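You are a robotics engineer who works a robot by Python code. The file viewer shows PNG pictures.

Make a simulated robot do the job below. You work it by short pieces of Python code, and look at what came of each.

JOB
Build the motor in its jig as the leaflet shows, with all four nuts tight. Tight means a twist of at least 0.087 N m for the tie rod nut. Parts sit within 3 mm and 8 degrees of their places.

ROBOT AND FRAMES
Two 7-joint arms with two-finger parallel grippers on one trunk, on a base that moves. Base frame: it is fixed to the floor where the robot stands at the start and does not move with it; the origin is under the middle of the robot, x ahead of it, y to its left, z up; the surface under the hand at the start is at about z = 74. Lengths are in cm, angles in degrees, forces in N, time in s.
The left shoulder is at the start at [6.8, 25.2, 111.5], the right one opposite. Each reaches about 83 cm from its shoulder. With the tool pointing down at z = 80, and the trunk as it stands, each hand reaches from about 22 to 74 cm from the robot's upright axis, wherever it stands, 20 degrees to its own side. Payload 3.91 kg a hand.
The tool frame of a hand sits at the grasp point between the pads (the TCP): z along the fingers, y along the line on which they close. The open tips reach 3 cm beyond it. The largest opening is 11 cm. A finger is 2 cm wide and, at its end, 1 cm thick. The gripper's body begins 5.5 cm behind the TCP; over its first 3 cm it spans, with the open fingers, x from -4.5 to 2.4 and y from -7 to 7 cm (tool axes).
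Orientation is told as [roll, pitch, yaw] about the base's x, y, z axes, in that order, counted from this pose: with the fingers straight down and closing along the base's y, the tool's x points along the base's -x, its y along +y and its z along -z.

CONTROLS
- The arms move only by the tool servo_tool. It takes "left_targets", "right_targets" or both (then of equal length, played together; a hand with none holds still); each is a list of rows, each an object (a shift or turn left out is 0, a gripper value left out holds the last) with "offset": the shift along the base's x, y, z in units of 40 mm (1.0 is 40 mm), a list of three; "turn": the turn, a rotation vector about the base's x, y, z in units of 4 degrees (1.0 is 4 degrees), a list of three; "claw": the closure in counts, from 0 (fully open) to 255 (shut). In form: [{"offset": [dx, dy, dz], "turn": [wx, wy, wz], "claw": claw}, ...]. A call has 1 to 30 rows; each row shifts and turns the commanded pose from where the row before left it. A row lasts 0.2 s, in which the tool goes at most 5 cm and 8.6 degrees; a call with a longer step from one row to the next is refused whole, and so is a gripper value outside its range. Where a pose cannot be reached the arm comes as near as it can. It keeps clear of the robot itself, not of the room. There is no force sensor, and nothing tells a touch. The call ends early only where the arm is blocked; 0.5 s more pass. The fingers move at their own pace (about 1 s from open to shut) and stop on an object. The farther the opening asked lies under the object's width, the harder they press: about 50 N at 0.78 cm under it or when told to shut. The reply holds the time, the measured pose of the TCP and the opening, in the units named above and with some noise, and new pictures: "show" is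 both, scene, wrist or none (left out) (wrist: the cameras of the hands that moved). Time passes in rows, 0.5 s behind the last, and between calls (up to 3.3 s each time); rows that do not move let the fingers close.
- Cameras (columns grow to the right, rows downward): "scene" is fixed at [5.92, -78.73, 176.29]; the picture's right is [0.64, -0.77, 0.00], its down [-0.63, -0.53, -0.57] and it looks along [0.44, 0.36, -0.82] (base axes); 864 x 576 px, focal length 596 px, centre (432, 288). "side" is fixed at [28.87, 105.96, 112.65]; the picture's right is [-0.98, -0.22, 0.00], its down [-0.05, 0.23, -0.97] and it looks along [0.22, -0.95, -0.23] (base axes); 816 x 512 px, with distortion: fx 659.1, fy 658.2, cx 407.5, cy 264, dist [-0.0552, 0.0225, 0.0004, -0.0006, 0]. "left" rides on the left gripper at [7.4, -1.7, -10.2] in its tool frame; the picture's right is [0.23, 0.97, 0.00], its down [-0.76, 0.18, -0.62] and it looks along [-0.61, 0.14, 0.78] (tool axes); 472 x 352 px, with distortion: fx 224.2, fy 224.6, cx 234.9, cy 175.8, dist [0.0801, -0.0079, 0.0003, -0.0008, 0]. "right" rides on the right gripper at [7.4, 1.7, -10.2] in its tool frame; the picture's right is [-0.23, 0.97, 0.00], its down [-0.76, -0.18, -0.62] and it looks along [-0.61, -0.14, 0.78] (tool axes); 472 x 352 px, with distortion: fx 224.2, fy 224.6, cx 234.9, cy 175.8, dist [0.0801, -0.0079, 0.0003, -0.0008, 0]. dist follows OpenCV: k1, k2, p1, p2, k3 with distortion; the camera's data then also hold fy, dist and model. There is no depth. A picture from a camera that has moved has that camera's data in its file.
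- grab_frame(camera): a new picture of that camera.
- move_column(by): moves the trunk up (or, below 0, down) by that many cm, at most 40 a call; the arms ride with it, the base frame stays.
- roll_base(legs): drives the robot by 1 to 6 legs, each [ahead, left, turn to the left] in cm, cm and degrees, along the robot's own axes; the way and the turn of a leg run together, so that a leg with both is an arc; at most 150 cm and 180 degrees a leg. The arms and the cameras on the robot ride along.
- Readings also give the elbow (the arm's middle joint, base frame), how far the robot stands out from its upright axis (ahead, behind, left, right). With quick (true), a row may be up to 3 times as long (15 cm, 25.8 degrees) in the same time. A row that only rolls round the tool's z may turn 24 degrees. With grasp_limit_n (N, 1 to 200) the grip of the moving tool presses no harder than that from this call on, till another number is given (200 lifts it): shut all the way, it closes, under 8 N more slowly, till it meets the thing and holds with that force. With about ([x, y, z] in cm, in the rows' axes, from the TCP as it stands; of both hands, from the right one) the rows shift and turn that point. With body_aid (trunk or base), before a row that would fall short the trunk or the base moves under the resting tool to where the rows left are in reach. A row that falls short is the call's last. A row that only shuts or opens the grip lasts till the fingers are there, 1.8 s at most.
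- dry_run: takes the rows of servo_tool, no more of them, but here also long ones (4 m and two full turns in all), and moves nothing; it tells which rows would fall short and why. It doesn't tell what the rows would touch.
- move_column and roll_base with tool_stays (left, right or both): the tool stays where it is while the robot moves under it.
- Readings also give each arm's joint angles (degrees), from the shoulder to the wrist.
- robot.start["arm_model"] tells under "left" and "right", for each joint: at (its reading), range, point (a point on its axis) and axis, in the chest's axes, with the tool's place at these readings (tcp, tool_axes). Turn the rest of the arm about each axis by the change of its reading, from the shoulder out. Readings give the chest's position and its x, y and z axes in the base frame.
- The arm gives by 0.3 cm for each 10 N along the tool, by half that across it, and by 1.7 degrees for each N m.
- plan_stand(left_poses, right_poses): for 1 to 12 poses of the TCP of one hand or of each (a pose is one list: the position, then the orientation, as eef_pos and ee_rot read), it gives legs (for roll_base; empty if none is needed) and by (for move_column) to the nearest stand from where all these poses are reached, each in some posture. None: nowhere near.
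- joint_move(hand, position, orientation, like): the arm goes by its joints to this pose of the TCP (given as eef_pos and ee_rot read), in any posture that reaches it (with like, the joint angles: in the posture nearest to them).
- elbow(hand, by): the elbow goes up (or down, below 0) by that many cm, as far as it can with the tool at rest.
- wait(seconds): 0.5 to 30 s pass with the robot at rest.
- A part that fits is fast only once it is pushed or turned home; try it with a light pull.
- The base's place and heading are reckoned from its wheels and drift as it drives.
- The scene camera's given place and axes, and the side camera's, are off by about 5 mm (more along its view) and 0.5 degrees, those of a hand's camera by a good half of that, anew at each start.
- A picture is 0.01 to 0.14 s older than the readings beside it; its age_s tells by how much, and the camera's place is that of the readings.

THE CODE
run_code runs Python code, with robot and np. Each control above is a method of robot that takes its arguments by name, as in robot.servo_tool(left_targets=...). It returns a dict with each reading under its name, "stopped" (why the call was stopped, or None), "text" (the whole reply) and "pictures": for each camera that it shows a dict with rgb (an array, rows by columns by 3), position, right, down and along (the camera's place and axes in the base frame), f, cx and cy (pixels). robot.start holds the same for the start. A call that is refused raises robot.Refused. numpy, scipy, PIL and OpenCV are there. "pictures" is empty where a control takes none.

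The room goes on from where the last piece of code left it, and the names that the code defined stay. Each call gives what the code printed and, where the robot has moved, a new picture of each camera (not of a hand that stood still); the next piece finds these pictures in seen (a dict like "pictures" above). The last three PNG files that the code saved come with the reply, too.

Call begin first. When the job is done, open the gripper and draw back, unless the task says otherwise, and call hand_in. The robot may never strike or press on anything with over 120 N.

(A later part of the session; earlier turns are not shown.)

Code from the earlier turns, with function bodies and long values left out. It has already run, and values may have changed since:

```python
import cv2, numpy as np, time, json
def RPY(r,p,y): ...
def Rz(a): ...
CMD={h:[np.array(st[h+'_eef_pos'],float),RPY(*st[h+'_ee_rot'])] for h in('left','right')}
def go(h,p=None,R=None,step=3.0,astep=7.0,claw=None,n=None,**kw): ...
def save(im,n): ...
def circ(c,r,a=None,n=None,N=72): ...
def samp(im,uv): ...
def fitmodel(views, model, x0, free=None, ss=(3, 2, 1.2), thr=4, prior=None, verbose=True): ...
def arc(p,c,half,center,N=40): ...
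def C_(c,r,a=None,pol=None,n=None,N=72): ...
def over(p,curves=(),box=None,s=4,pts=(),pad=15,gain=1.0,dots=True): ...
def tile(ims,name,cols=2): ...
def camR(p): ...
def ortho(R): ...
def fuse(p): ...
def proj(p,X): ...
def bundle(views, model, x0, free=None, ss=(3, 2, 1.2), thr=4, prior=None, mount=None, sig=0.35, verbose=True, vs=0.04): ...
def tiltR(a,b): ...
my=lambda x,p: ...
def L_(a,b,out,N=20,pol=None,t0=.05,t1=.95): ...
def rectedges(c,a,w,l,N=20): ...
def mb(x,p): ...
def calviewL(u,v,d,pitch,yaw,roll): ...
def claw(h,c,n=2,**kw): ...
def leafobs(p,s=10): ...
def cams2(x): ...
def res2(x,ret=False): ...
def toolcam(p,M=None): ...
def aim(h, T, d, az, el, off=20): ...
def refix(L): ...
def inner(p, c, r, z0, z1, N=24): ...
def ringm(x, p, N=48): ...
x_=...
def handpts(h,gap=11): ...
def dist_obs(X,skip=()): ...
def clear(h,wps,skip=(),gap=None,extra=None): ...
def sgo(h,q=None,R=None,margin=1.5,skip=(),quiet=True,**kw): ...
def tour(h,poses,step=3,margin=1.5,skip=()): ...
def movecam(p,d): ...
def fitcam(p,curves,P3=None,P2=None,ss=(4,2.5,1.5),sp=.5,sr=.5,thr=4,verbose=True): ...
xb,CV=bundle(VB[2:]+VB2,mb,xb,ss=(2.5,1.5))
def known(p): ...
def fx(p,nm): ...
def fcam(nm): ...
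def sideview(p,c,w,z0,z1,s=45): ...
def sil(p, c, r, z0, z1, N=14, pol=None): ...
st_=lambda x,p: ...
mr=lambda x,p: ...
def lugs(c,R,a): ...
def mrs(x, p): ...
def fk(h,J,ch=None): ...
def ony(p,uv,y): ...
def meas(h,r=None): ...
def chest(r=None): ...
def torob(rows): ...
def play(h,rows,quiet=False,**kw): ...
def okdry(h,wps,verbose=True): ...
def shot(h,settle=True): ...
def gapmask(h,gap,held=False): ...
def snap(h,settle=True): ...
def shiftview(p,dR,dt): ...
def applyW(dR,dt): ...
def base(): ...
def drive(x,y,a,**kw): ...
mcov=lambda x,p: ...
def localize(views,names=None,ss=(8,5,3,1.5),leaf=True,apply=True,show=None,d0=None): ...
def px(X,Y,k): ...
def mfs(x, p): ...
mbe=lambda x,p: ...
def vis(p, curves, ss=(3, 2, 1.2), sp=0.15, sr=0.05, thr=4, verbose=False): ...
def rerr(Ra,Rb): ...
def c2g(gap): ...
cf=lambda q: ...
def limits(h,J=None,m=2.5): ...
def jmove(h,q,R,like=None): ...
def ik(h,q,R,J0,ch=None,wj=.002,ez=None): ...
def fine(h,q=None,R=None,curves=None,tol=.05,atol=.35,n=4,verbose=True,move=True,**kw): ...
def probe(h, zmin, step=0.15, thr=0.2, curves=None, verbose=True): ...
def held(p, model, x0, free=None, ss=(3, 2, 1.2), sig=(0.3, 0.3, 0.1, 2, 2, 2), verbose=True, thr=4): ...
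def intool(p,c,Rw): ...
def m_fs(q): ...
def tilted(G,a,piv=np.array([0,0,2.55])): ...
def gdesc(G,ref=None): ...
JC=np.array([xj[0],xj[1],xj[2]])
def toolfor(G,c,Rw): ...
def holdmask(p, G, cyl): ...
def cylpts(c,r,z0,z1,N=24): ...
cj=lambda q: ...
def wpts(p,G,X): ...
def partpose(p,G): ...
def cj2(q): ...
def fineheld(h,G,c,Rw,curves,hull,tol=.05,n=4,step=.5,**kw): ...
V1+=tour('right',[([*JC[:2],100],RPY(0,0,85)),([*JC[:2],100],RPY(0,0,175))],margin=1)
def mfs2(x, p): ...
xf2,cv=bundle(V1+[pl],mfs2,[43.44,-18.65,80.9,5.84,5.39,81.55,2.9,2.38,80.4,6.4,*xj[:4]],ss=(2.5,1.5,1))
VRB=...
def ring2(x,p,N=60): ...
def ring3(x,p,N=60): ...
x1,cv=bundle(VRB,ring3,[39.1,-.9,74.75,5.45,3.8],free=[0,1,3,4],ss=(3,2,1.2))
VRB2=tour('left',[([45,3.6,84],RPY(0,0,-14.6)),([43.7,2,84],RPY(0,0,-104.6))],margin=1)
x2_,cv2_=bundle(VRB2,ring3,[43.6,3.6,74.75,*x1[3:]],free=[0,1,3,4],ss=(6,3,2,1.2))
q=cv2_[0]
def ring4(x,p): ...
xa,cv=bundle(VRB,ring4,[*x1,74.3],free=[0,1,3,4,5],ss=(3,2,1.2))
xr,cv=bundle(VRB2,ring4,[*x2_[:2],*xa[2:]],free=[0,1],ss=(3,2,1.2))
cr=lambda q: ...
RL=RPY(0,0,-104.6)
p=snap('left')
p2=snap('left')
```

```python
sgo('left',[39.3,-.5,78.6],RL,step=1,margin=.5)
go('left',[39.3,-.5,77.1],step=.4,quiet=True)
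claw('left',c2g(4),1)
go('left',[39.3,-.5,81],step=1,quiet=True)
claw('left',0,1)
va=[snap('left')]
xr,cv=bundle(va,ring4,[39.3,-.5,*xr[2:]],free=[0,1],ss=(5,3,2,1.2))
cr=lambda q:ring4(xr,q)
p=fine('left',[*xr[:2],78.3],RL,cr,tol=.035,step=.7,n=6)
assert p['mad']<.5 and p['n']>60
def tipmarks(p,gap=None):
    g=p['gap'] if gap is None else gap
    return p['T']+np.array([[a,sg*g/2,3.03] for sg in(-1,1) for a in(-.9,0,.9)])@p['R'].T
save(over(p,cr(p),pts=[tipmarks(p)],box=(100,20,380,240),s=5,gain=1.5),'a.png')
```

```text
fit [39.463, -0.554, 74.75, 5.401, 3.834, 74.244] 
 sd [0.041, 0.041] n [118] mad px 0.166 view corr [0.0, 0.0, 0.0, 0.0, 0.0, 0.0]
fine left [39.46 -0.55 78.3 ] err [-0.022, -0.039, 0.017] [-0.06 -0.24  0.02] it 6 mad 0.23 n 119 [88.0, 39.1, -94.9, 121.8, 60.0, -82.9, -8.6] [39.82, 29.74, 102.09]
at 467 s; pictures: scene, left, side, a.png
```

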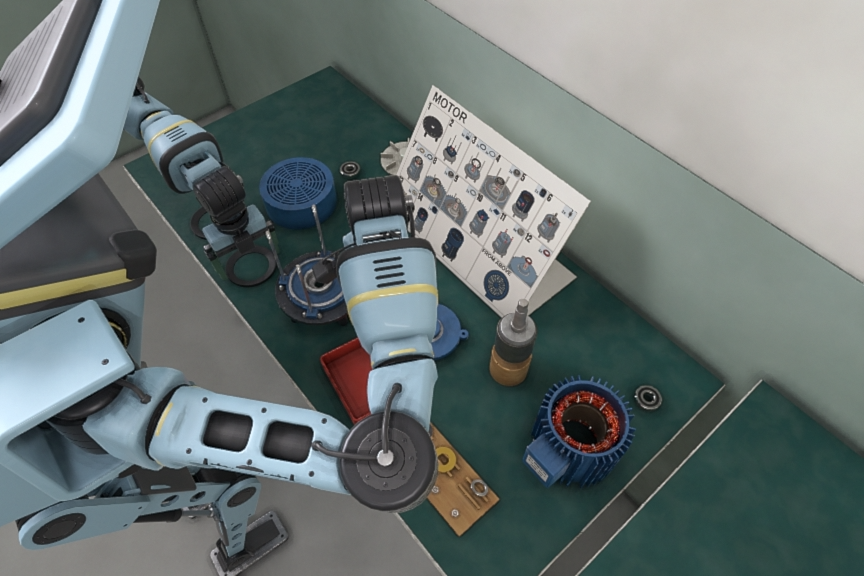

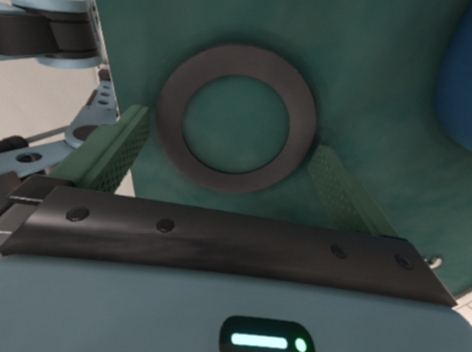

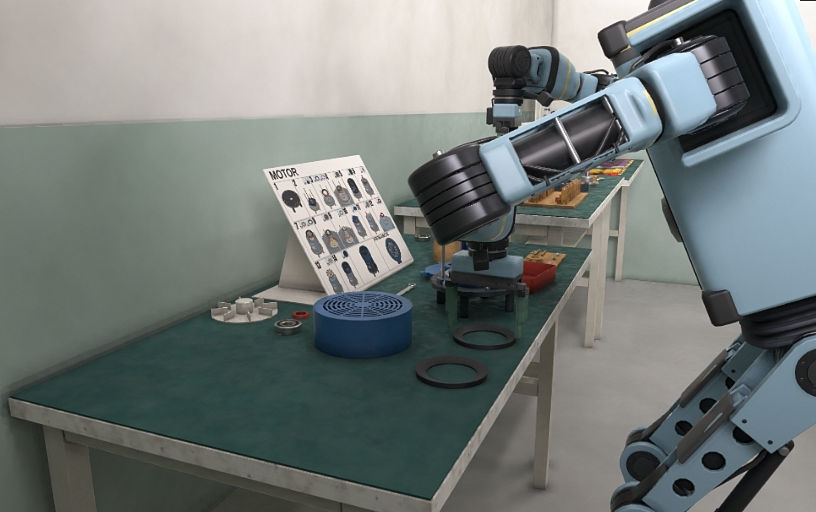

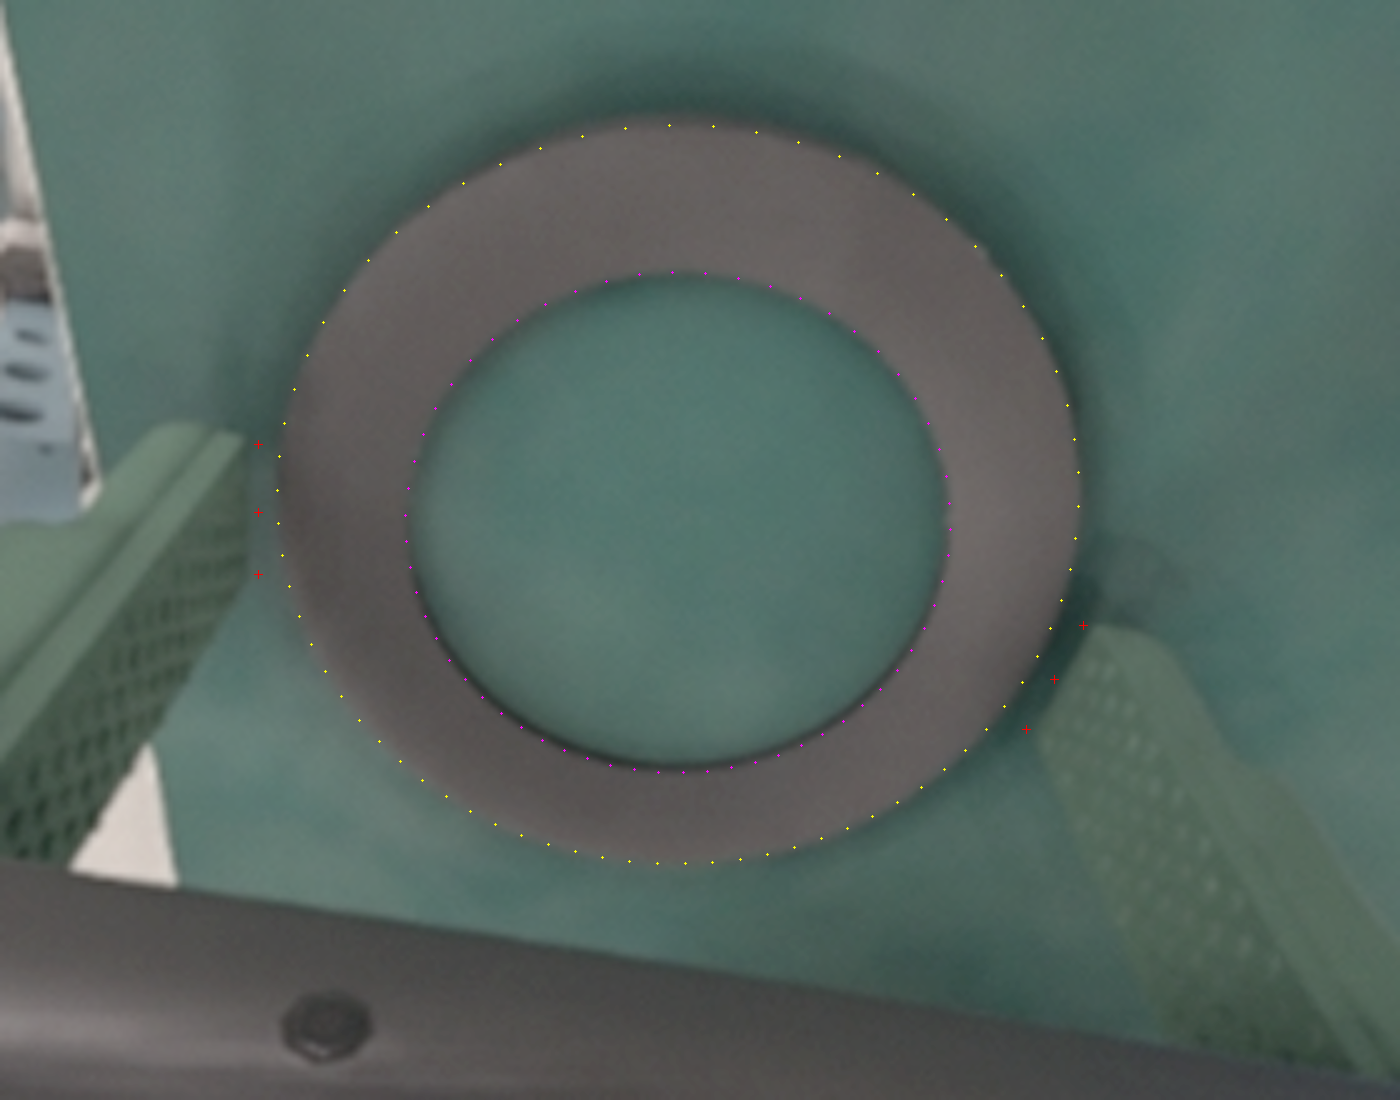

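```python
go('left',[*xr[:2],77.33],step=.25,quiet=True)
p=vis(snap('left'),cr,verbose=True);print(p['T'],p['T']-p['d'][:3])
if p['T'][2]<77.6:
    print(claw('left',c2g(10.0),3,grasp_limit_n=15))
    p0=vis(snap('left'),cr,verbose=True)
    go('left',CMD['left'][0]+[0,0,2],step=.5)
    p1=snap('left')
    m_ring=lambda q:ring4([0,0,.73,xr[3],xr[4],.23],q)
    G0=intool(p0,[*xr[:2],74.02],np.eye(3));print(G0[0])
    Gr,q=held(p1,m_ring,G0,sig=(.3,.3,.1,3,3,.01));gdesc(Gr)
    save(over(q,m_ring(q),box=(100,20,380,240),s=4,gain=1.5),'a.png')
```

```text
vis d [0.105, -0.048, -0.01, -0.0, -0.008, -0.0] n 115 mad 0.33
[39.41 -0.57 77.32] [39.31 -0.52 77.33]
10.6
vis d [0.125, -0.037, -0.009, 0.003, -0.005, -0.0] n 110 mad 0.26
left pos [39.49 -0.55 79.26] rpy [   0.2   -0.1 -104.8] gap 10.6 err [ 0.02  0.01 -0.07] [-0.15 -0.06  0.03] J [89.6, 39.3, -95.1, 122.8, 61.4, -83.3, -8.1] t 471.2
[0.02 0.01 3.3 ]
held t [0.012, 0.009, 3.33] rot vs nominal [0.04 0.12 0.  ] n 95 mad 0.32
  t [0.012, 0.009, 3.33] axis in tool [-0.13, 0.33] lug az 75.44
at 472 s; pictures: scene, left, side, a.png
```

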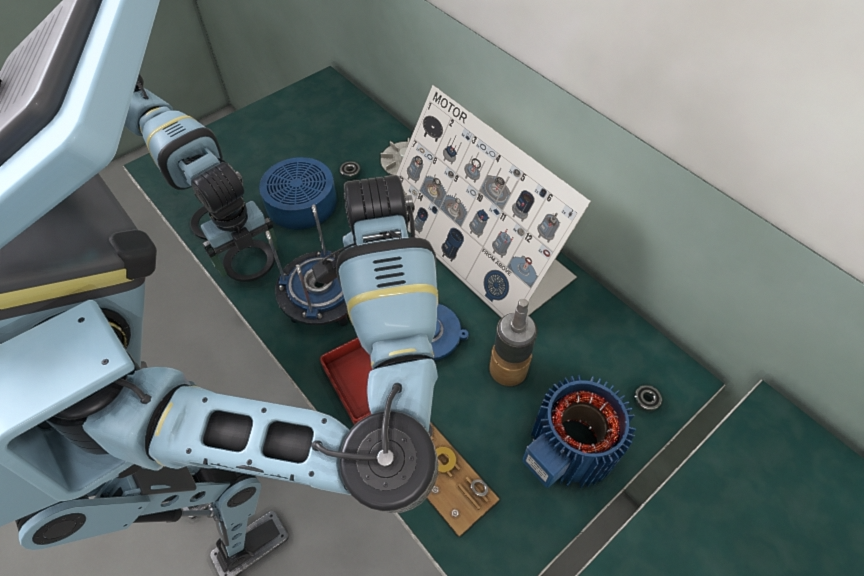

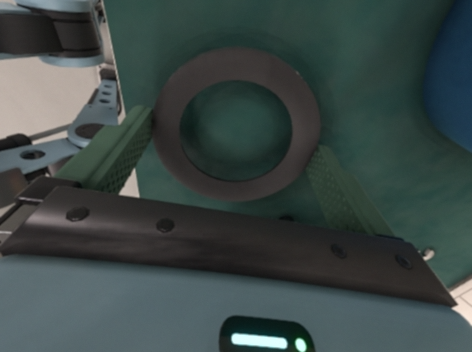

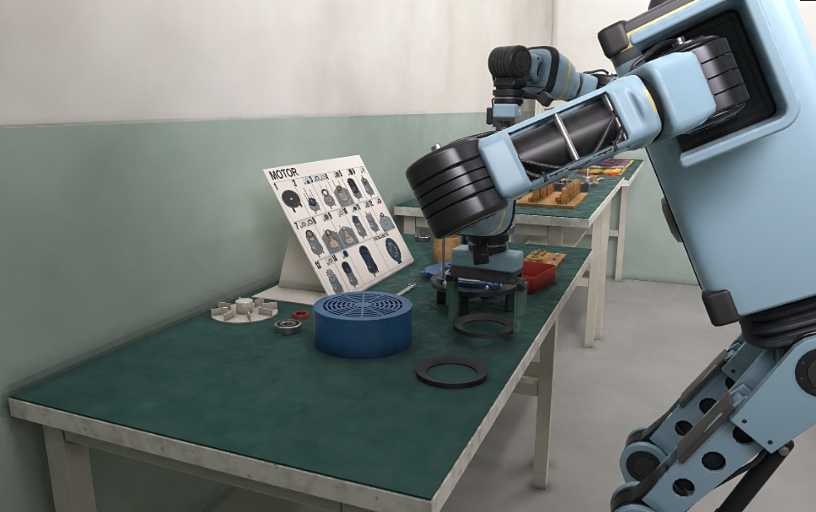

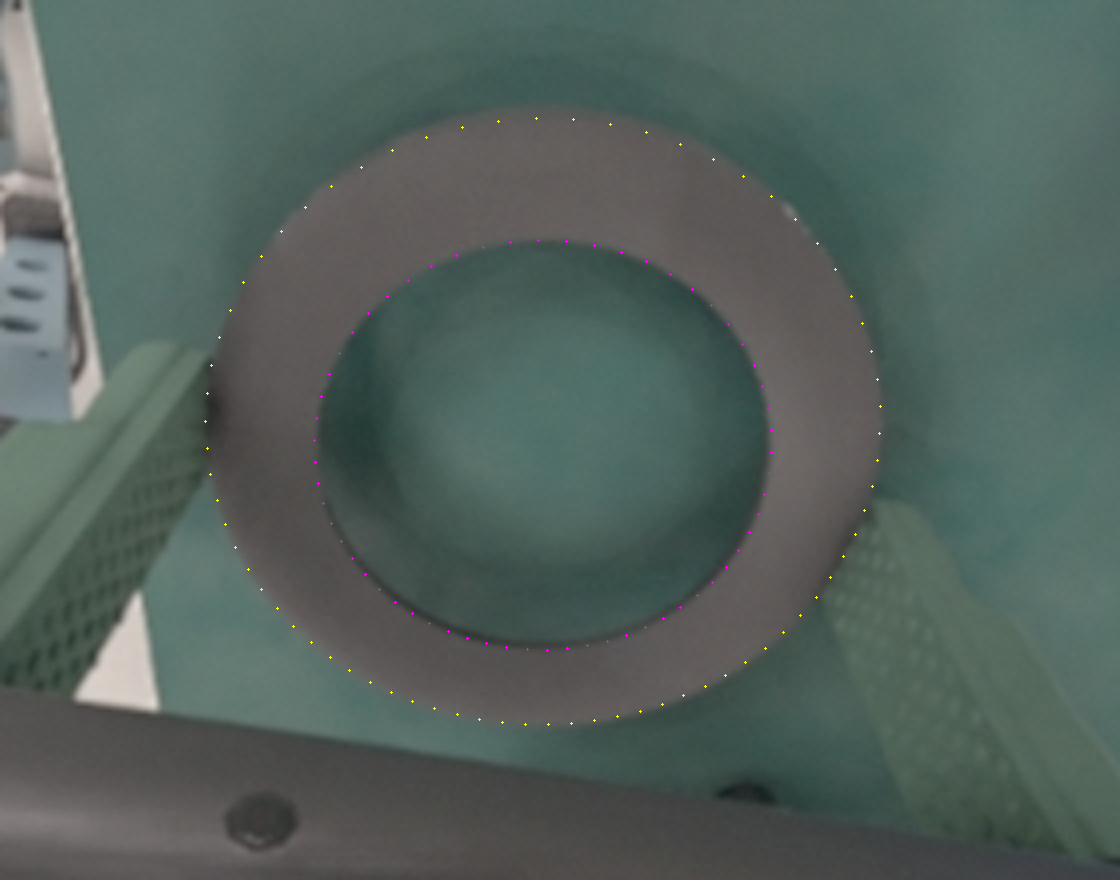

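```python
x0=xf2.copy();x0[[2,5,8,12]]-=.27
xf3,cv=bundle(V1,mfs2,x0,free=[0,1,2,3,4,5,6,7,9,10,11,12,13],ss=(2.5,1.5,1))
MC=np.array([xf3[0],xf3[1],0.])
def cshield(q): return mfs2(xf3,q)+[C_([*xf3[:2],xf3[8]],xf3[9],arc(q,MC,60,0,30),pol=[.3,-.2,-.9])]*0
def annulus_mask(p,G,ro,ri,z0,z1):
    m=p['mask'].copy();a=np.zeros_like(m)
    for z in np.linspace(z0,z1,3):
        b=np.zeros_like(m);cv2.fillPoly(b,[proj(p,wpts(p,G,circ([0,0,z],ro))).round().astype(np.int32)],1);cv2.fillPoly(b,[proj(p,wpts(p,G,circ([0,0,z],ri))).round().astype(np.int32)],0);a|=b
    m[cv2.dilate(a,np.ones((5,5),np.uint8))>0]=0;q=dict(p);q['mask']=m;return q
_holdmask=holdmask
def holdmask(p,G,hull):
    return annulus_mask(p,G,*hull) if isinstance(hull,tuple) else _holdmask(p,G,hull)
RH=(5.4,3.8,0,.73)
Gr=(Gr[0],RL.T@np.eye(3))
sgo('left',[39.4,-.5,101],RL,step=2)
sgo('left',[*MC[:2],101],RL,step=2,margin=2)
p=fineheld('left',Gr,[*MC[:2],96.5],np.eye(3),cshield,RH,tol=.12,step=1)
p=fineheld('left',Gr,[*MC[:2],88],np.eye(3),cshield,RH,tol=.1,step=1.2)
p=fineheld('left',Gr,[*MC[:2],82],np.eye(3),cshield,RH,tol=.06,step=1.0)
G_,q=held(p if 0 else snap('left'),m_ring,Gr,sig=(.3,.3,.1,3,3,.01));gdesc(G_)
save(over(p,cshield(p),box=(80,0,400,240),s=4,gain=1.3),'a.png')
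```

```text
fit [43.474, -18.566, 80.84, 5.824, 5.389, 81.507, 2.905, 2.364, 80.46, 6.425, 43.44, -18.59, 79.561, 8.77] 
 sd [0.019, 0.019, 0.025, 0.011, 0.006, 0.029, 0.009, 0.005, 0.006, 0.02, 0.02, 0.029, 0.013] n [212, 249, 242, 238, 201] mad px 0.188 view corr [0.034, 0.015, 0.063, 0.008, 0.011, 0.0]
part at [43.368, -18.547, 96.605] err [-0.106, 0.019, 0.105] [-0.16 -0.21  0.09] it 0 d [0.02 0.05 0.  ] mad 0.15 n 141  [112.3, 8.6, -81.5, 98.2, 88.3, -98.3, -4.8]
part at [43.482, -18.615, 87.832] err [0.008, -0.048, -0.168] [-0.07 -0.21  0.05] it 0 d [-0.03  0.04 -0.03] mad 0.17 n 142  [104.4, 8.9, -87.6, 97.4, 79.5, -92.0, -6.2]
part at [43.428, -18.56, 82.084] err [-0.046, 0.006, 0.084] [-0.17 -0.17  0.1 ] it 0 d [-0.04  0.08 -0.03] mad 0.28 n 95  [100.0, 8.7, -91.9, 95.0, 74.5, -87.1, -7.2]
held t [-0.016, 0.01, 3.365] rot vs nominal [-0.22  0.95 -0.  ] n 66 mad 0.23
  t [-0.016, 0.01, 3.365] axis in tool [0.46, 0.86] lug az 75.4
at 483 s; pictures: scene, left, side, a.png
```

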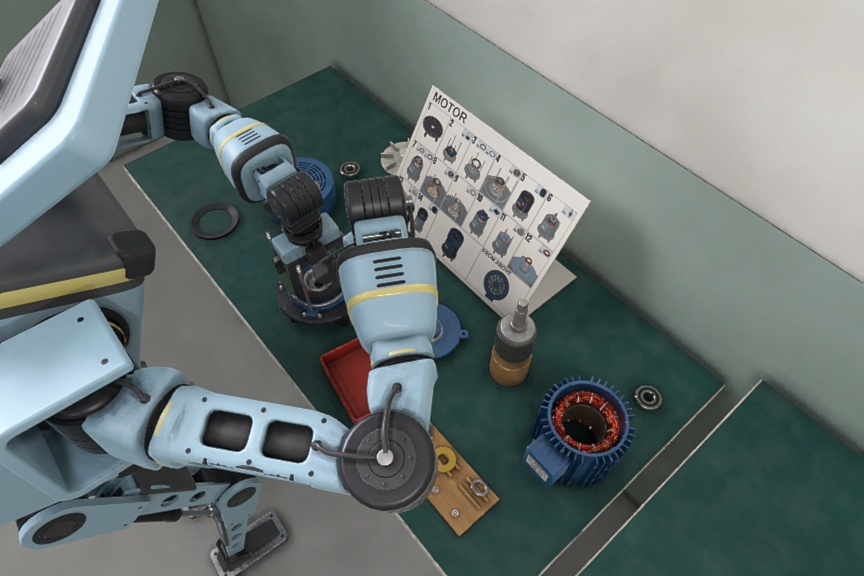

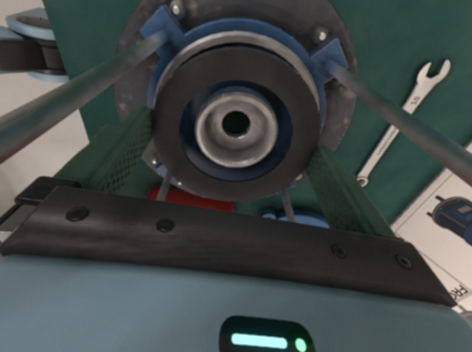

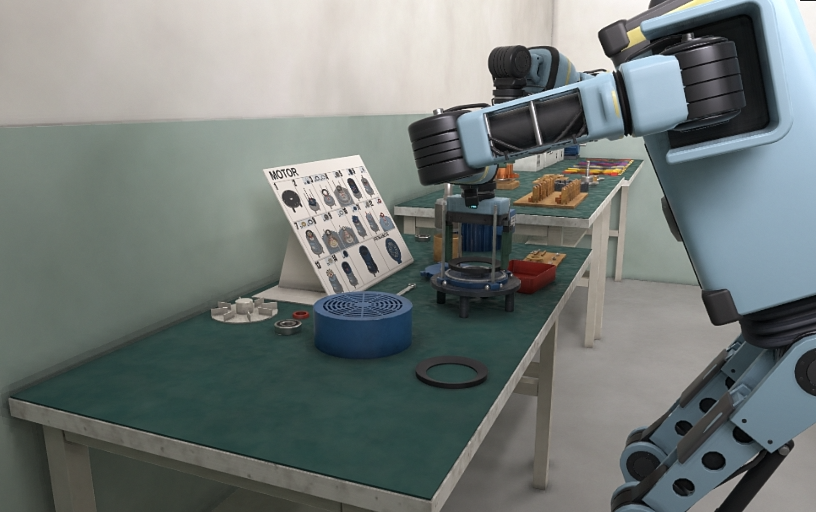

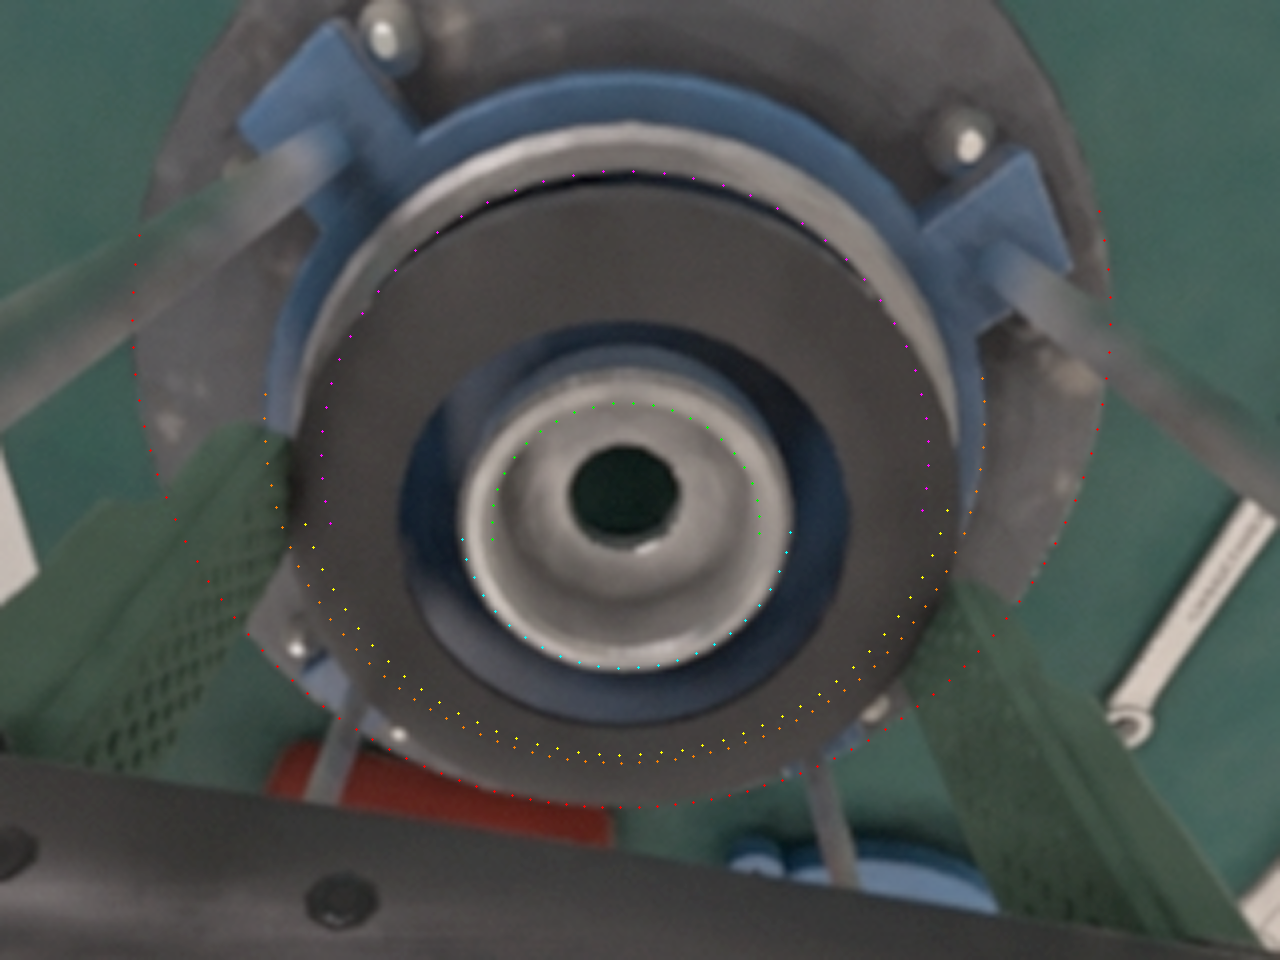

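```python
p=fineheld('left',Gr,[*MC[:2],81.1],np.eye(3),cshield,RH,tol=.03,step=.3,n=6)
def probeheld(h,G,zmin,curves,hull,step=.12,thr=.3,center=None):
    while partpose({'T':CMD[h][0],'R':CMD[h][1]},G)[0][2]>zmin:
        r=go(h,CMD[h][0]-[0,0,step],quiet=True)
        p=holdmask(snap(h,False),G,hull)
        if curves: p=vis(p,curves)
        pc,pR=partpose(p,G);e=p['T']-CMD[h][0]
        print('  part',np.round(pc,2),'lag',np.round(e,2),rerr(p['R'],CMD[h][1]),'gap',p['gap'])
        if e[2]>thr or r['stopped']: return p,True
        if center is not None:
            d=np.array(center[:2])-pc[:2]
            if np.linalg.norm(d)>.035: 
                c0=CMD[h][0].copy();go(h,c0+[*(np.clip(d*.7,-.08,.08)),0],quiet=True);CMD[h][0]=c0
    return p,False
p,hit=probeheld('left',Gr,80.0,cshield,RH)
G_,q=held(snap('left'),m_ring,Gr,sig=(.3,.3,.1,3,3,.01));gdesc(G_)
save(over(p,[],box=(80,0,400,240),s=4,gain=1.3),'a.png')
```

```text
part at [43.52, -18.577, 81.129] err [0.046, -0.011, 0.029] [-0.15 -0.21  0.04] it 6 d [ 0.02  0.01 -0.11] mad 0.47 n 92  [99.1, 8.6, -92.4, 94.2, 73.6, -86.4, -7.7]
  part [ 43.53 -18.58  81.04] lag [ 0.02 -0.    0.04] [-0.13 -0.18  0.01] gap 10.6
  part [ 43.53 -18.57  80.91] lag [0.01 0.01 0.03] [-0.08 -0.2  -0.01] gap 10.6
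  part [ 43.52 -18.58  80.76] lag [-0. -0.  0.] [-0.09 -0.23  0.03] gap 10.6
  part [ 43.52 -18.59  80.68] lag [-0.   -0.01  0.04] [-0.11 -0.21  0.03] gap 10.6
  part [ 43.52 -18.59  80.68] lag [-0.01 -0.01  0.16] [-0.11 -0.34  0.03] gap 10.6
  part [ 43.51 -18.58  80.67] lag [-0.01 -0.    0.27] [-0.09 -0.38  0.01] gap 10.6
  part [ 43.52 -18.61  80.59] lag [ 0.01 -0.03  0.31] [-0.13 -0.08  0.07] gap 10.6
held t [0.035, -0.006, 3.308] rot vs nominal [ 1.34 -0.46  0.  ] n 62 mad 0.24
  t [0.035, -0.006, 3.308] axis in tool [-1.41, -0.1] lug az 75.41
at 494 s; pictures: scene, left, side, a.png
```

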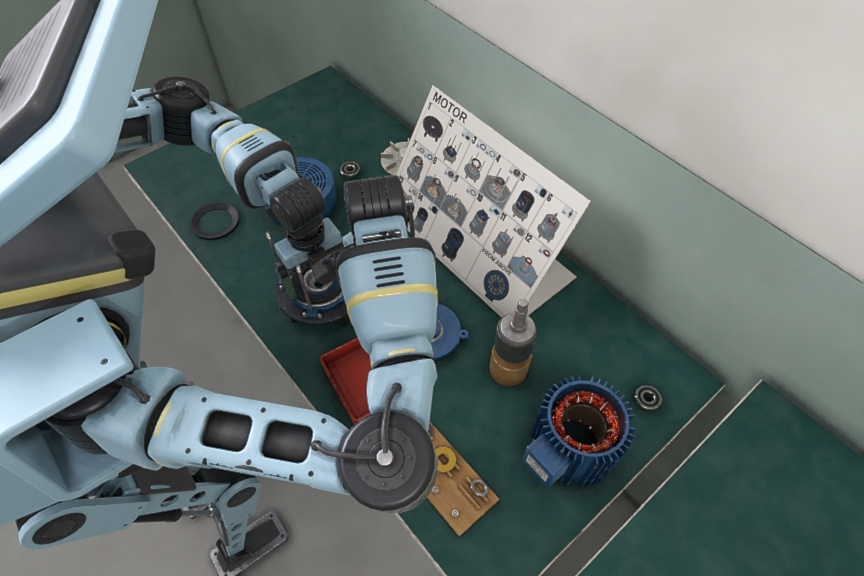

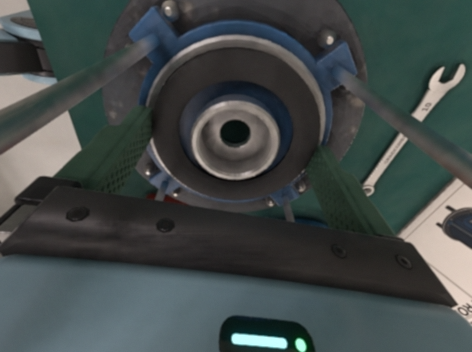

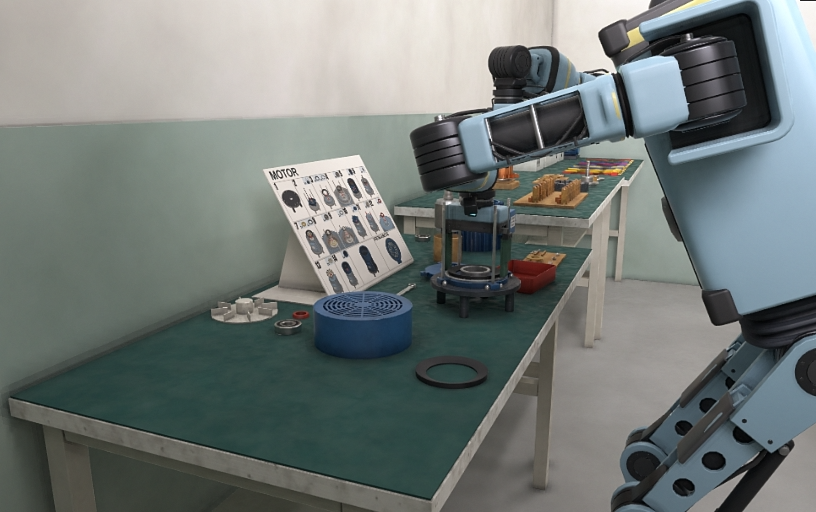

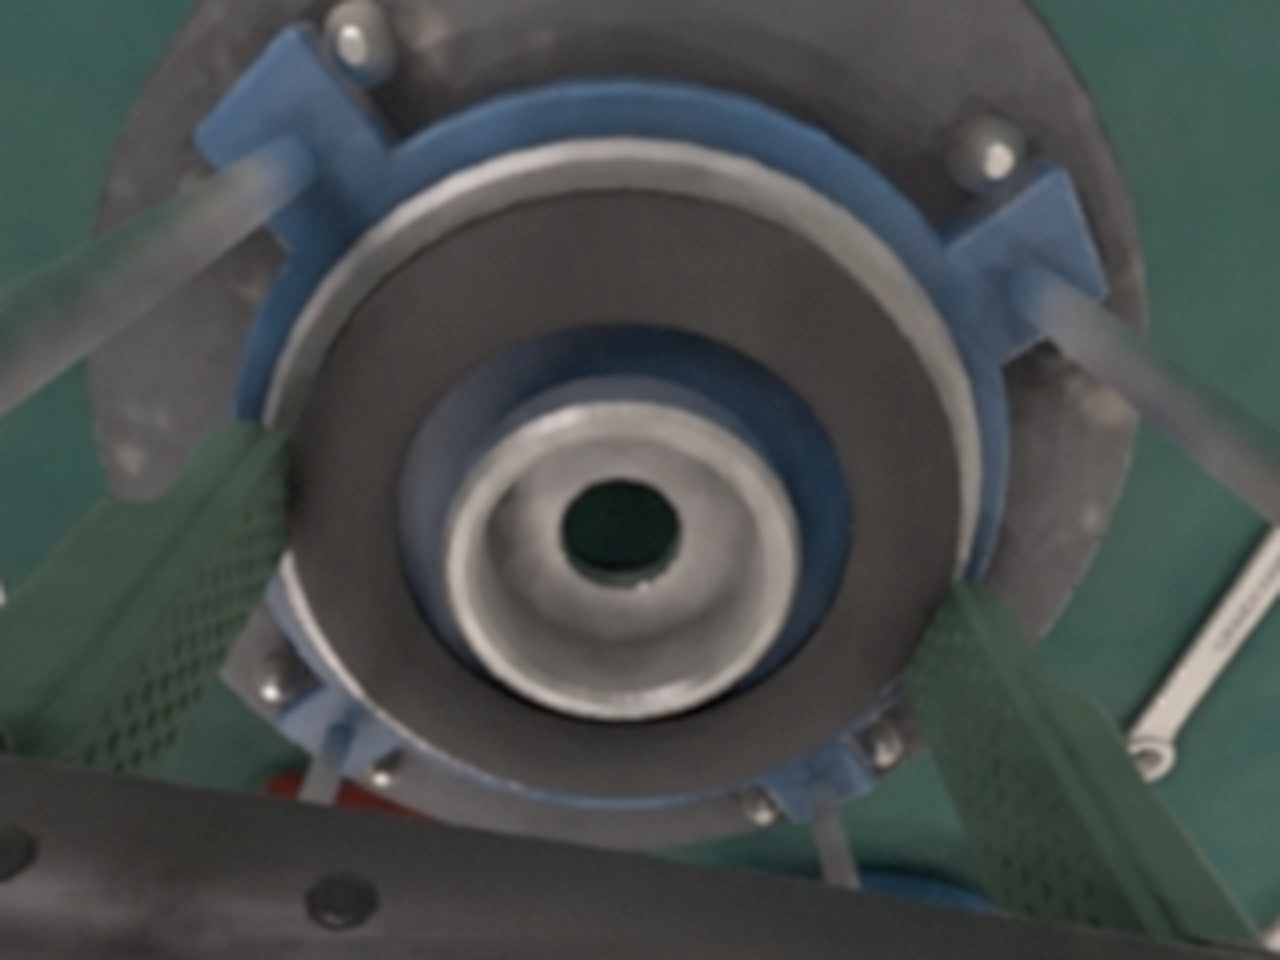

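```python
go('left',CMD['left'][0]+[0,0,.25],quiet=True)
claw('left',0,1)
go('left',[*MC[:2],89],step=.7,quiet=True)
va=[snap('left')]
go('left',[*MC[:2],101],step=1.5,quiet=True)
sgo('left',[44,3,101],[0,-15,-90])
sgo('left',*aim('left',JC+[0,0,1.5],27,-95,22,off=20));vb=snap('left')
def mringt(x,p):
    n=tiltR(x[3],x[4]);c=np.array(x[:3])
    return [C_(c+n@[0,0,.73],5.40,arc(p,c,100,180,40),n=n),C_(c+n@[0,0,.23],3.834,arc(p,c,80,0,30),n=n,pol=[.7,.1,-.7])]
d_=fcam('side')
tile([over(va[0],box=(100,0,380,200),s=4,gain=1.3),np.ascontiguousarray(over(vb,box=(140,40,330,160),s=7,gain=1.3)[::-1,::-1]),over(d_,box=(420,250,530,320),s=10,gain=1.3)],'a.png',1)
save(sideview(vb,MC,16,77,85,90),'b.png')
```

```text
at 503 s; pictures: scene, left, side, b.png
```

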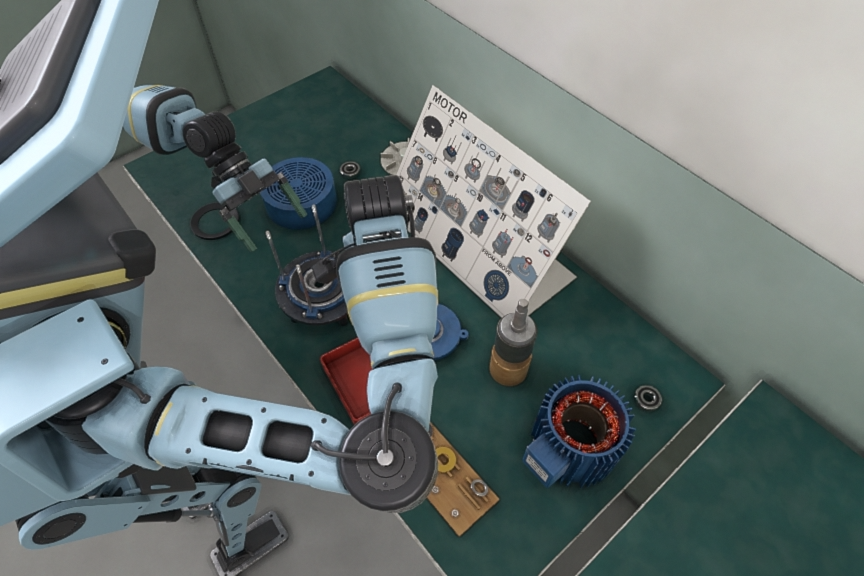

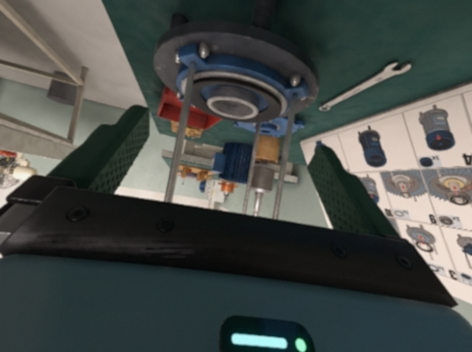

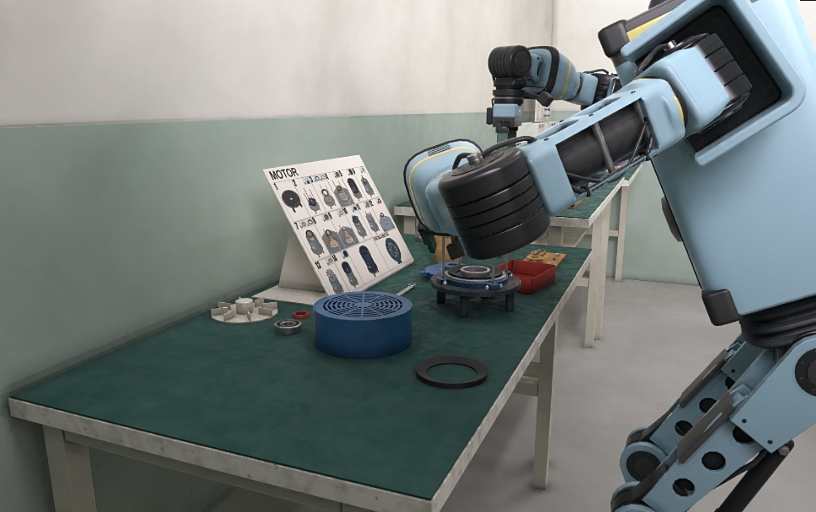

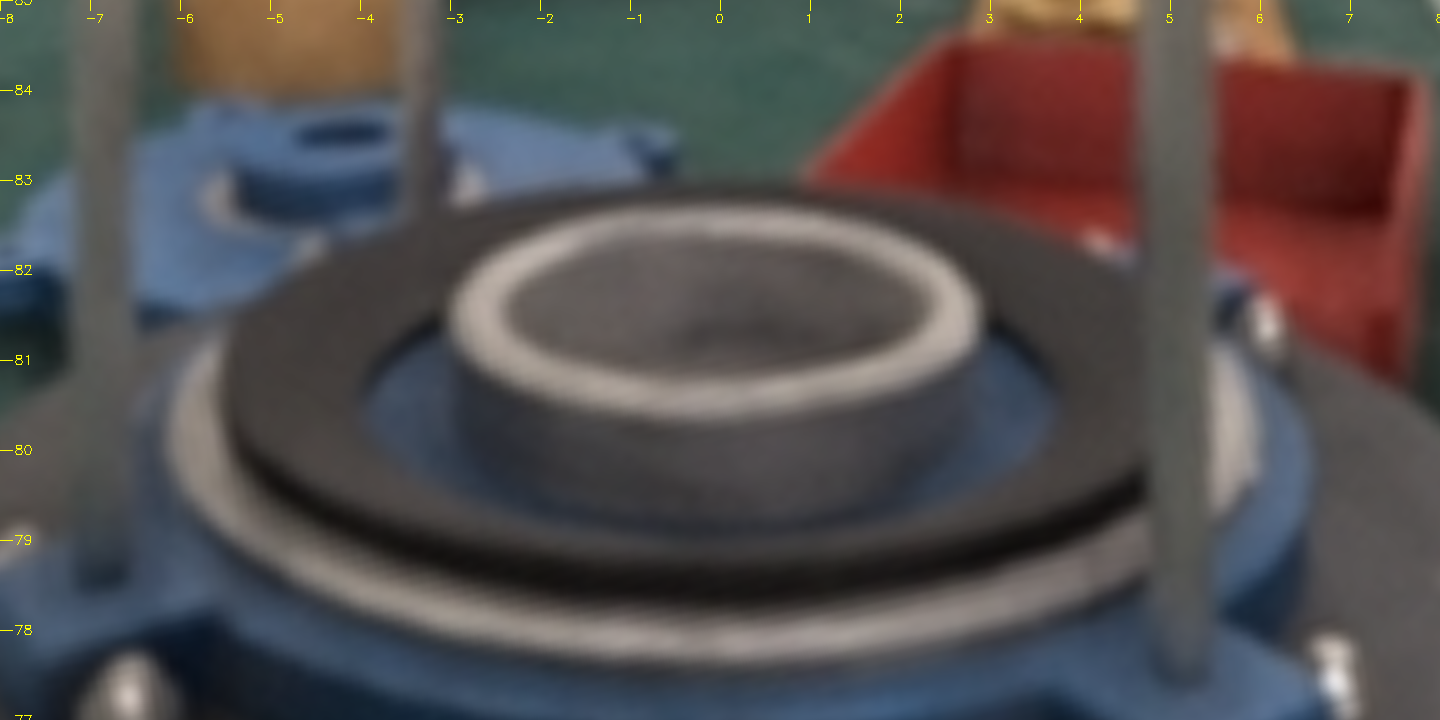

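```python
def mringt(x,p):
    n=tiltR(x[3],x[4]);c=np.array(x[:3])
    return [C_(c+n@[0,0,.73],5.40,arc(p,c,100,180,40),n=n),C_(c+n@[0,0,.23],3.834,arc(p,c,70,0,30),n=n,pol=[.5,-.1,-.85])]+([C_(c+n@[0,0,.73],5.40,arc(p,c,60,0,30),n=n,pol=[-.6,-.6,-.6])] if p['position'][2]<95 else [])
cs2=lambda q:[mfs2(xf3,q)[i] for i in(2,3)]+[C_(xf3[10:13],xf3[13],arc(q,MC,70,0,50),pol=[-.6,-.6,-.6])]*(q['position'][2]<95)+[mfs2(xf3,q)[i] for i in(4,5)]*(q['position'][2]>95)
vv=[vis(va[0],cs2,verbose=True),vis(vb,cs2,verbose=True)]
x_=fitmodel(vv,mringt,[*MC[:2],80.5,0,0],ss=(3,2,1.2))
tile([over(q,mringt(x_,q)+cs2(q),s=900,gain=1.4,pad=3) for q in vv],'a.png')
```

```text
Traceback (most recent call last):
  File "code63", line 6, in <module>
    vv=[vis(va[0],cs2,verbose=True),vis(vb,cs2,verbose=True)]
        ~~~^^^^^^^^^^^^^^^^^^^^^^^^
  File "code36", line 7, in vis
    q=cam(d);cv=curves(q);E=[edges(q,X,Xo,s,thr=thr,pol=pol) for X,Xo,pol in cv]
                ~~~~~~^^^
  File "code63", line 5, in <lambda>
    cs2=lambda q:[mfs2(xf3,q)[i] for i in(2,3)]+[C_(xf3[10:13],xf3[13],arc(q,MC,70,0,50),pol=[-.6,-.6,-.6])]*(q['position'][2]<95)+[mfs2(xf3,q)[i] for i in(4,5)]*(q['position'][2]>95)
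                                                ~~~~~~~~~~~~~~~~~~~~~~~~~~~~~~~~~~~~~~~~~~~~~~~~~~~~~~~~~~~~^^~~~~~~~~~~~~~~~~~~~~
TypeError: can't multiply sequence by non-int of type 'numpy.bool'
at 503 s; pictures: none, as the robot has not moved
```

```python
def cs2(q):
    m_=mfs2(xf3,q)
    return m_[2:4]+([C_(xf3[10:13],xf3[13],arc(q,MC,70,0,50),pol=[-.6,-.6,-.6])] if q['position'][2]<95 else m_[4:6])
vv=[vis(va[0],cs2,verbose=True),vis(vb,cs2,verbose=True)]
x_=fitmodel(vv,mringt,[*MC[:2],80.5,0,0],ss=(3,2,1.2))
tile([over(q,mringt(x_,q)+cs2(q),s=900,gain=1.4,pad=3) for q in vv],'a.png')
```

```text
vis d [-0.029, 0.014, -0.028, 0.003, 0.024, -0.0] n 148 mad 0.23
vis d [-0.111, -0.071, 0.056, 0.009, 0.009, -0.003] n 58 mad 0.36
fit [43.483, -18.66, 80.447, 2.585, -0.291] n [[40, 23], [20, 14, 28]] mad px 0.288
at 503 s; pictures: a.png
```

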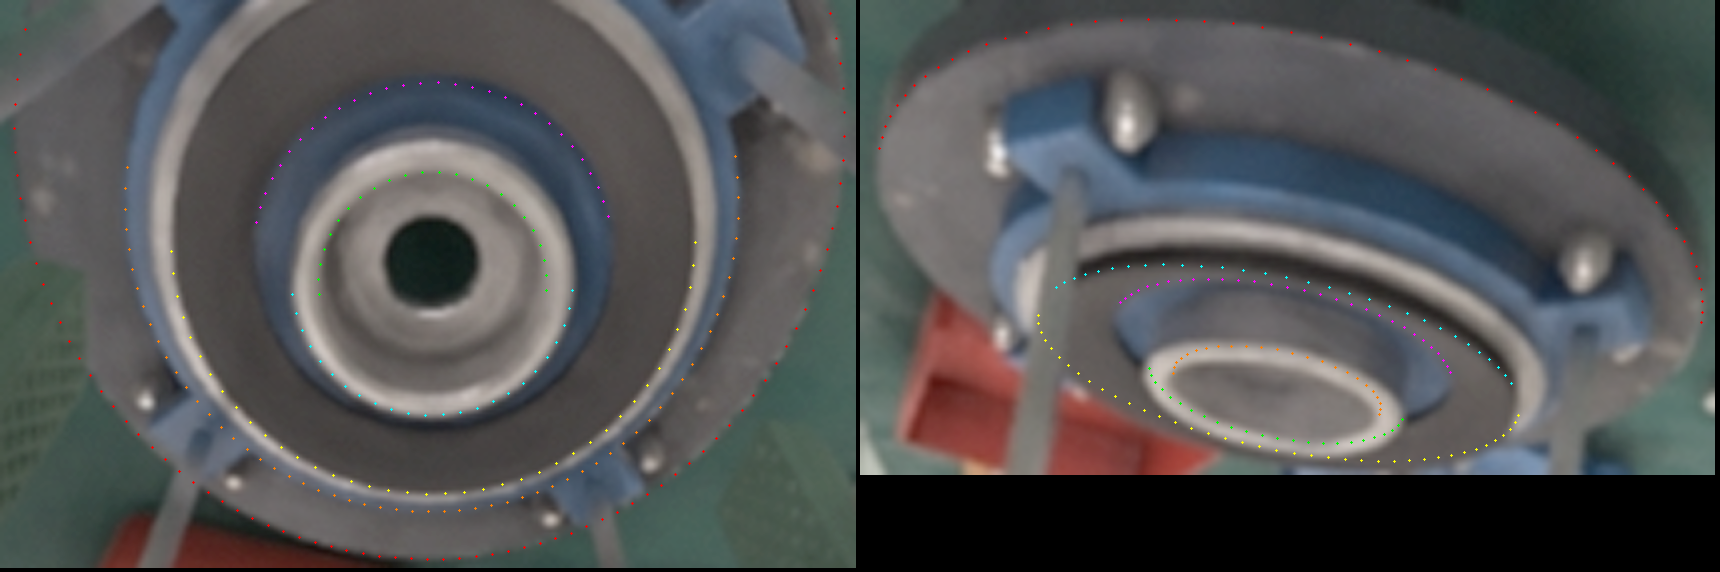

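```python
sgo('right',[42,-45,100],[0,-20,50])
vr=tour('right',[aim('right',JC+[0,0,1.5],27,82,22,off=20),aim('right',JC+[0,0,1.5],25,50,24,off=20)])
vr=[vis(q,cs2,verbose=True) for q in vr]
def unwrap(p,c,r,z0,z1,half=70,s=90):
    d=p['position']-c;a0=np.degrees(np.arctan2(d[1],d[0]));A=np.radians(np.linspace(a0-half,a0+half,int(np.radians(2*half)*r*s)));Z=np.arange(z1,z0,-1/s)
    X=np.stack([c[0]+r*np.cos(A)[None]+0*Z[:,None],c[1]+r*np.sin(A)[None]+0*Z[:,None],Z[:,None]+0*A[None]],-1)
    im=samp(p['rgb'],proj(p,X.reshape(-1,3)).reshape(X.shape[:2]+(2,)));im=np.ascontiguousarray((255*(im/255.)**(1/1.4)).astype(np.uint8))
    for z in np.arange(np.ceil(z0*2)/2,z1,.5): y=int((z1-z)*s);cv2.line(im,(0,y),(20,y),(255,255,0),1);cv2.putText(im,'%.1f'%z,(22,y+4),0,.45,(255,255,0),1)
    for a in np.arange(np.ceil((a0-half)/15)*15,a0+half,15): xx=int(np.radians(a-a0+half)*r*s);cv2.putText(im,'%d'%a,(xx-8,14),0,.45,(255,255,0),1)
    return im
tile([unwrap(q,MC,5.4,79.8,82.2) for q in[vv[1]]+vr],'a.png',1)
```

```text
[ 41.3 -30.8  89.7] [  0. -48.  82.] [82.1, 59.5, -72.8, 115.0, 106.4, -51.4, -52.8] [14.52, -63.59, 105.73]
[ 36.7 -26.3  89.3] [ -0. -46.  50.] [72.7, 60.7, -73.4, 139.6, 46.1, -47.2, 20.9] [12.41, -63.53, 103.35]
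vis d [-0.043, 0.146, -0.073, -0.031, 0.002, 0.002] n 74 mad 1.02
vis d [0.135, 0.175, -0.006, -0.015, 0.002, 0.0] n 59 mad 0.29
at 510 s; pictures: scene, right, side, a.png
```

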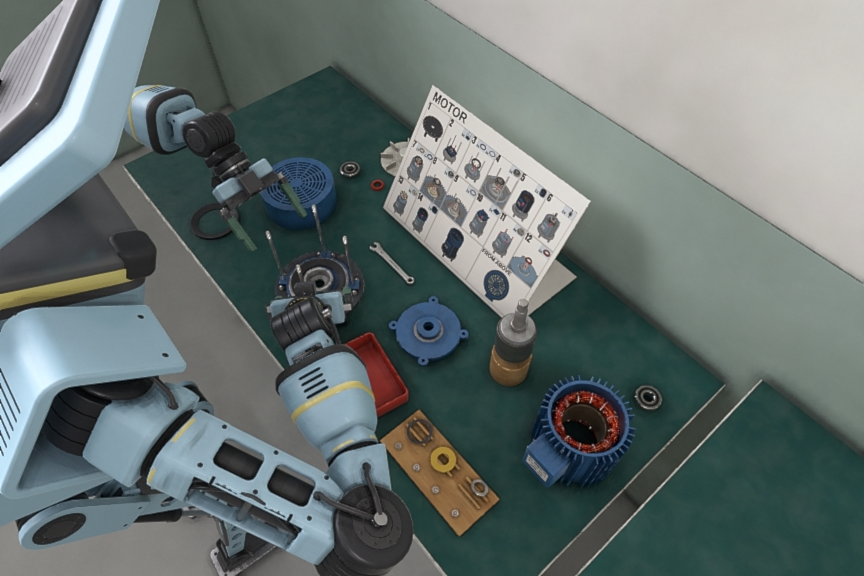

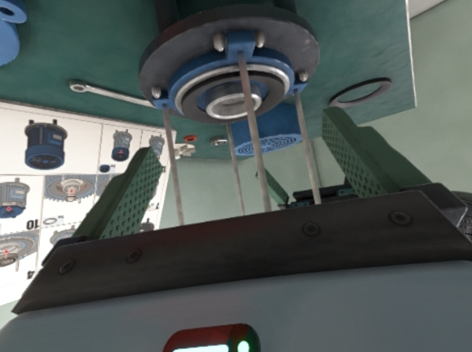

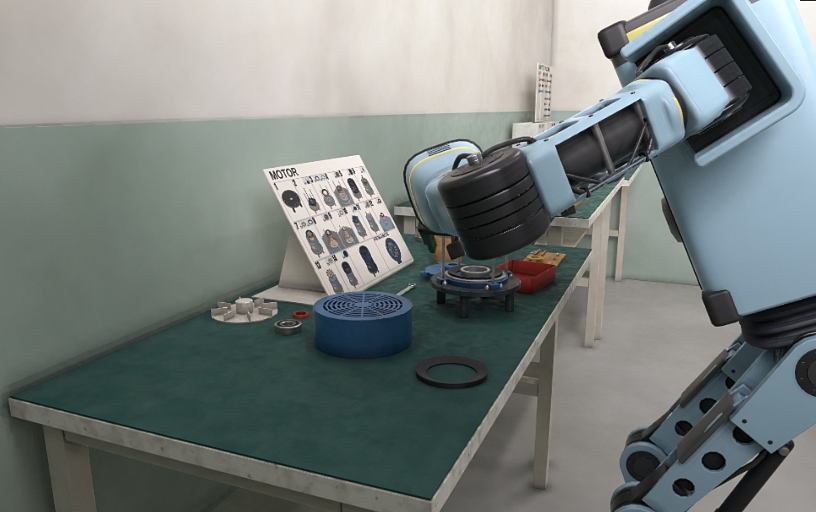

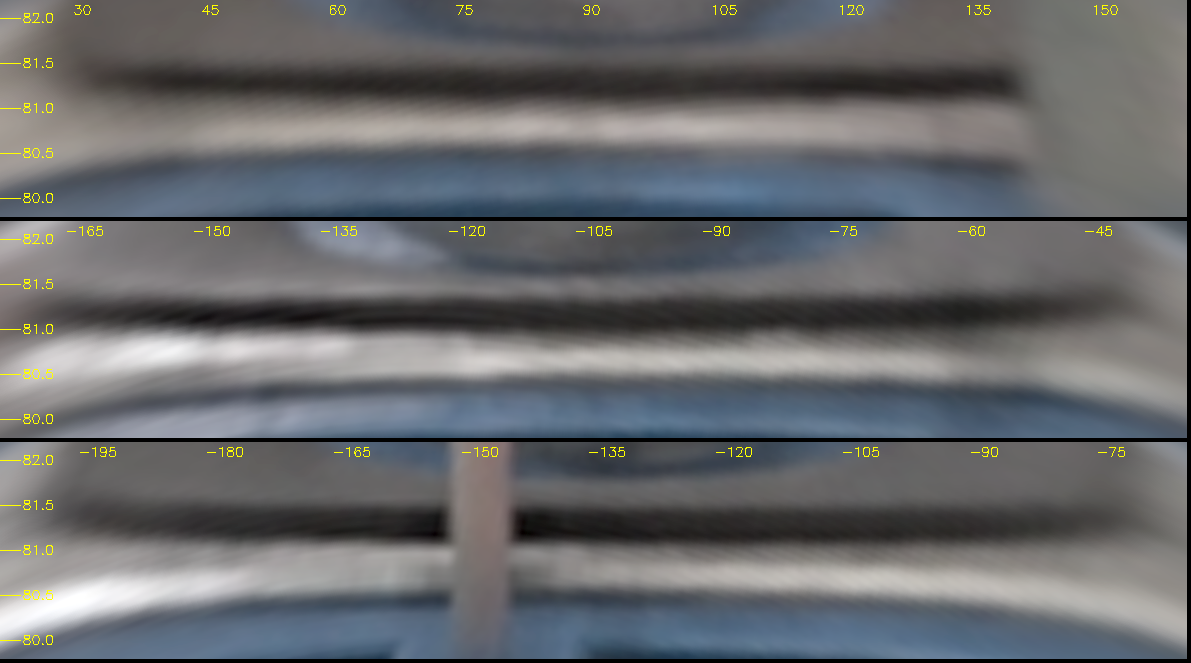

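```python
sgo('left',[44,8,99],[0,-25,-80])
sgo('right',[37,-38,96],[0,-20,50])
WW=np.array([xb[5],xb[6],xb[7]])
vw=tour('right',[([*WW[:2],84],RPY(0,0,80)),([*WW[:2],81],RPY(0,0,-10)),aim('right',WW,21,-10,35,off=22),aim('right',WW,21,-60,35,off=22)],margin=1)
tile([over(q,[circ(WW,2.3,N=12)],s=700,pad=12,gain=1.2) for q in vw],'a.png')
```

```text
[ 34.4 -52.7  84. ] [ 0.  0. 80.] [83.5, 74.9, -78.1, 117.3, 74.5, -77.1, -47.0] [7.09, -66.48, 110.54]
too near (0.0, 'tray') [ 34.4 -52.7  81. ]
[ 29.3 -51.6  82.9] [  0. -33. -10.] [65.0, 91.6, -83.4, 139.0, 18.3, -48.8, 77.4] [-1.46, -66.76, 114.43]
[ 31.9 -48.1  82.9] [  0. -33. -60.] [67.4, 64.8, -76.9, 136.5, 26.5, -100.6, 119.8] [9.62, -64.2, 103.94]
at 522 s; pictures: scene, right, left, side, a.png
```

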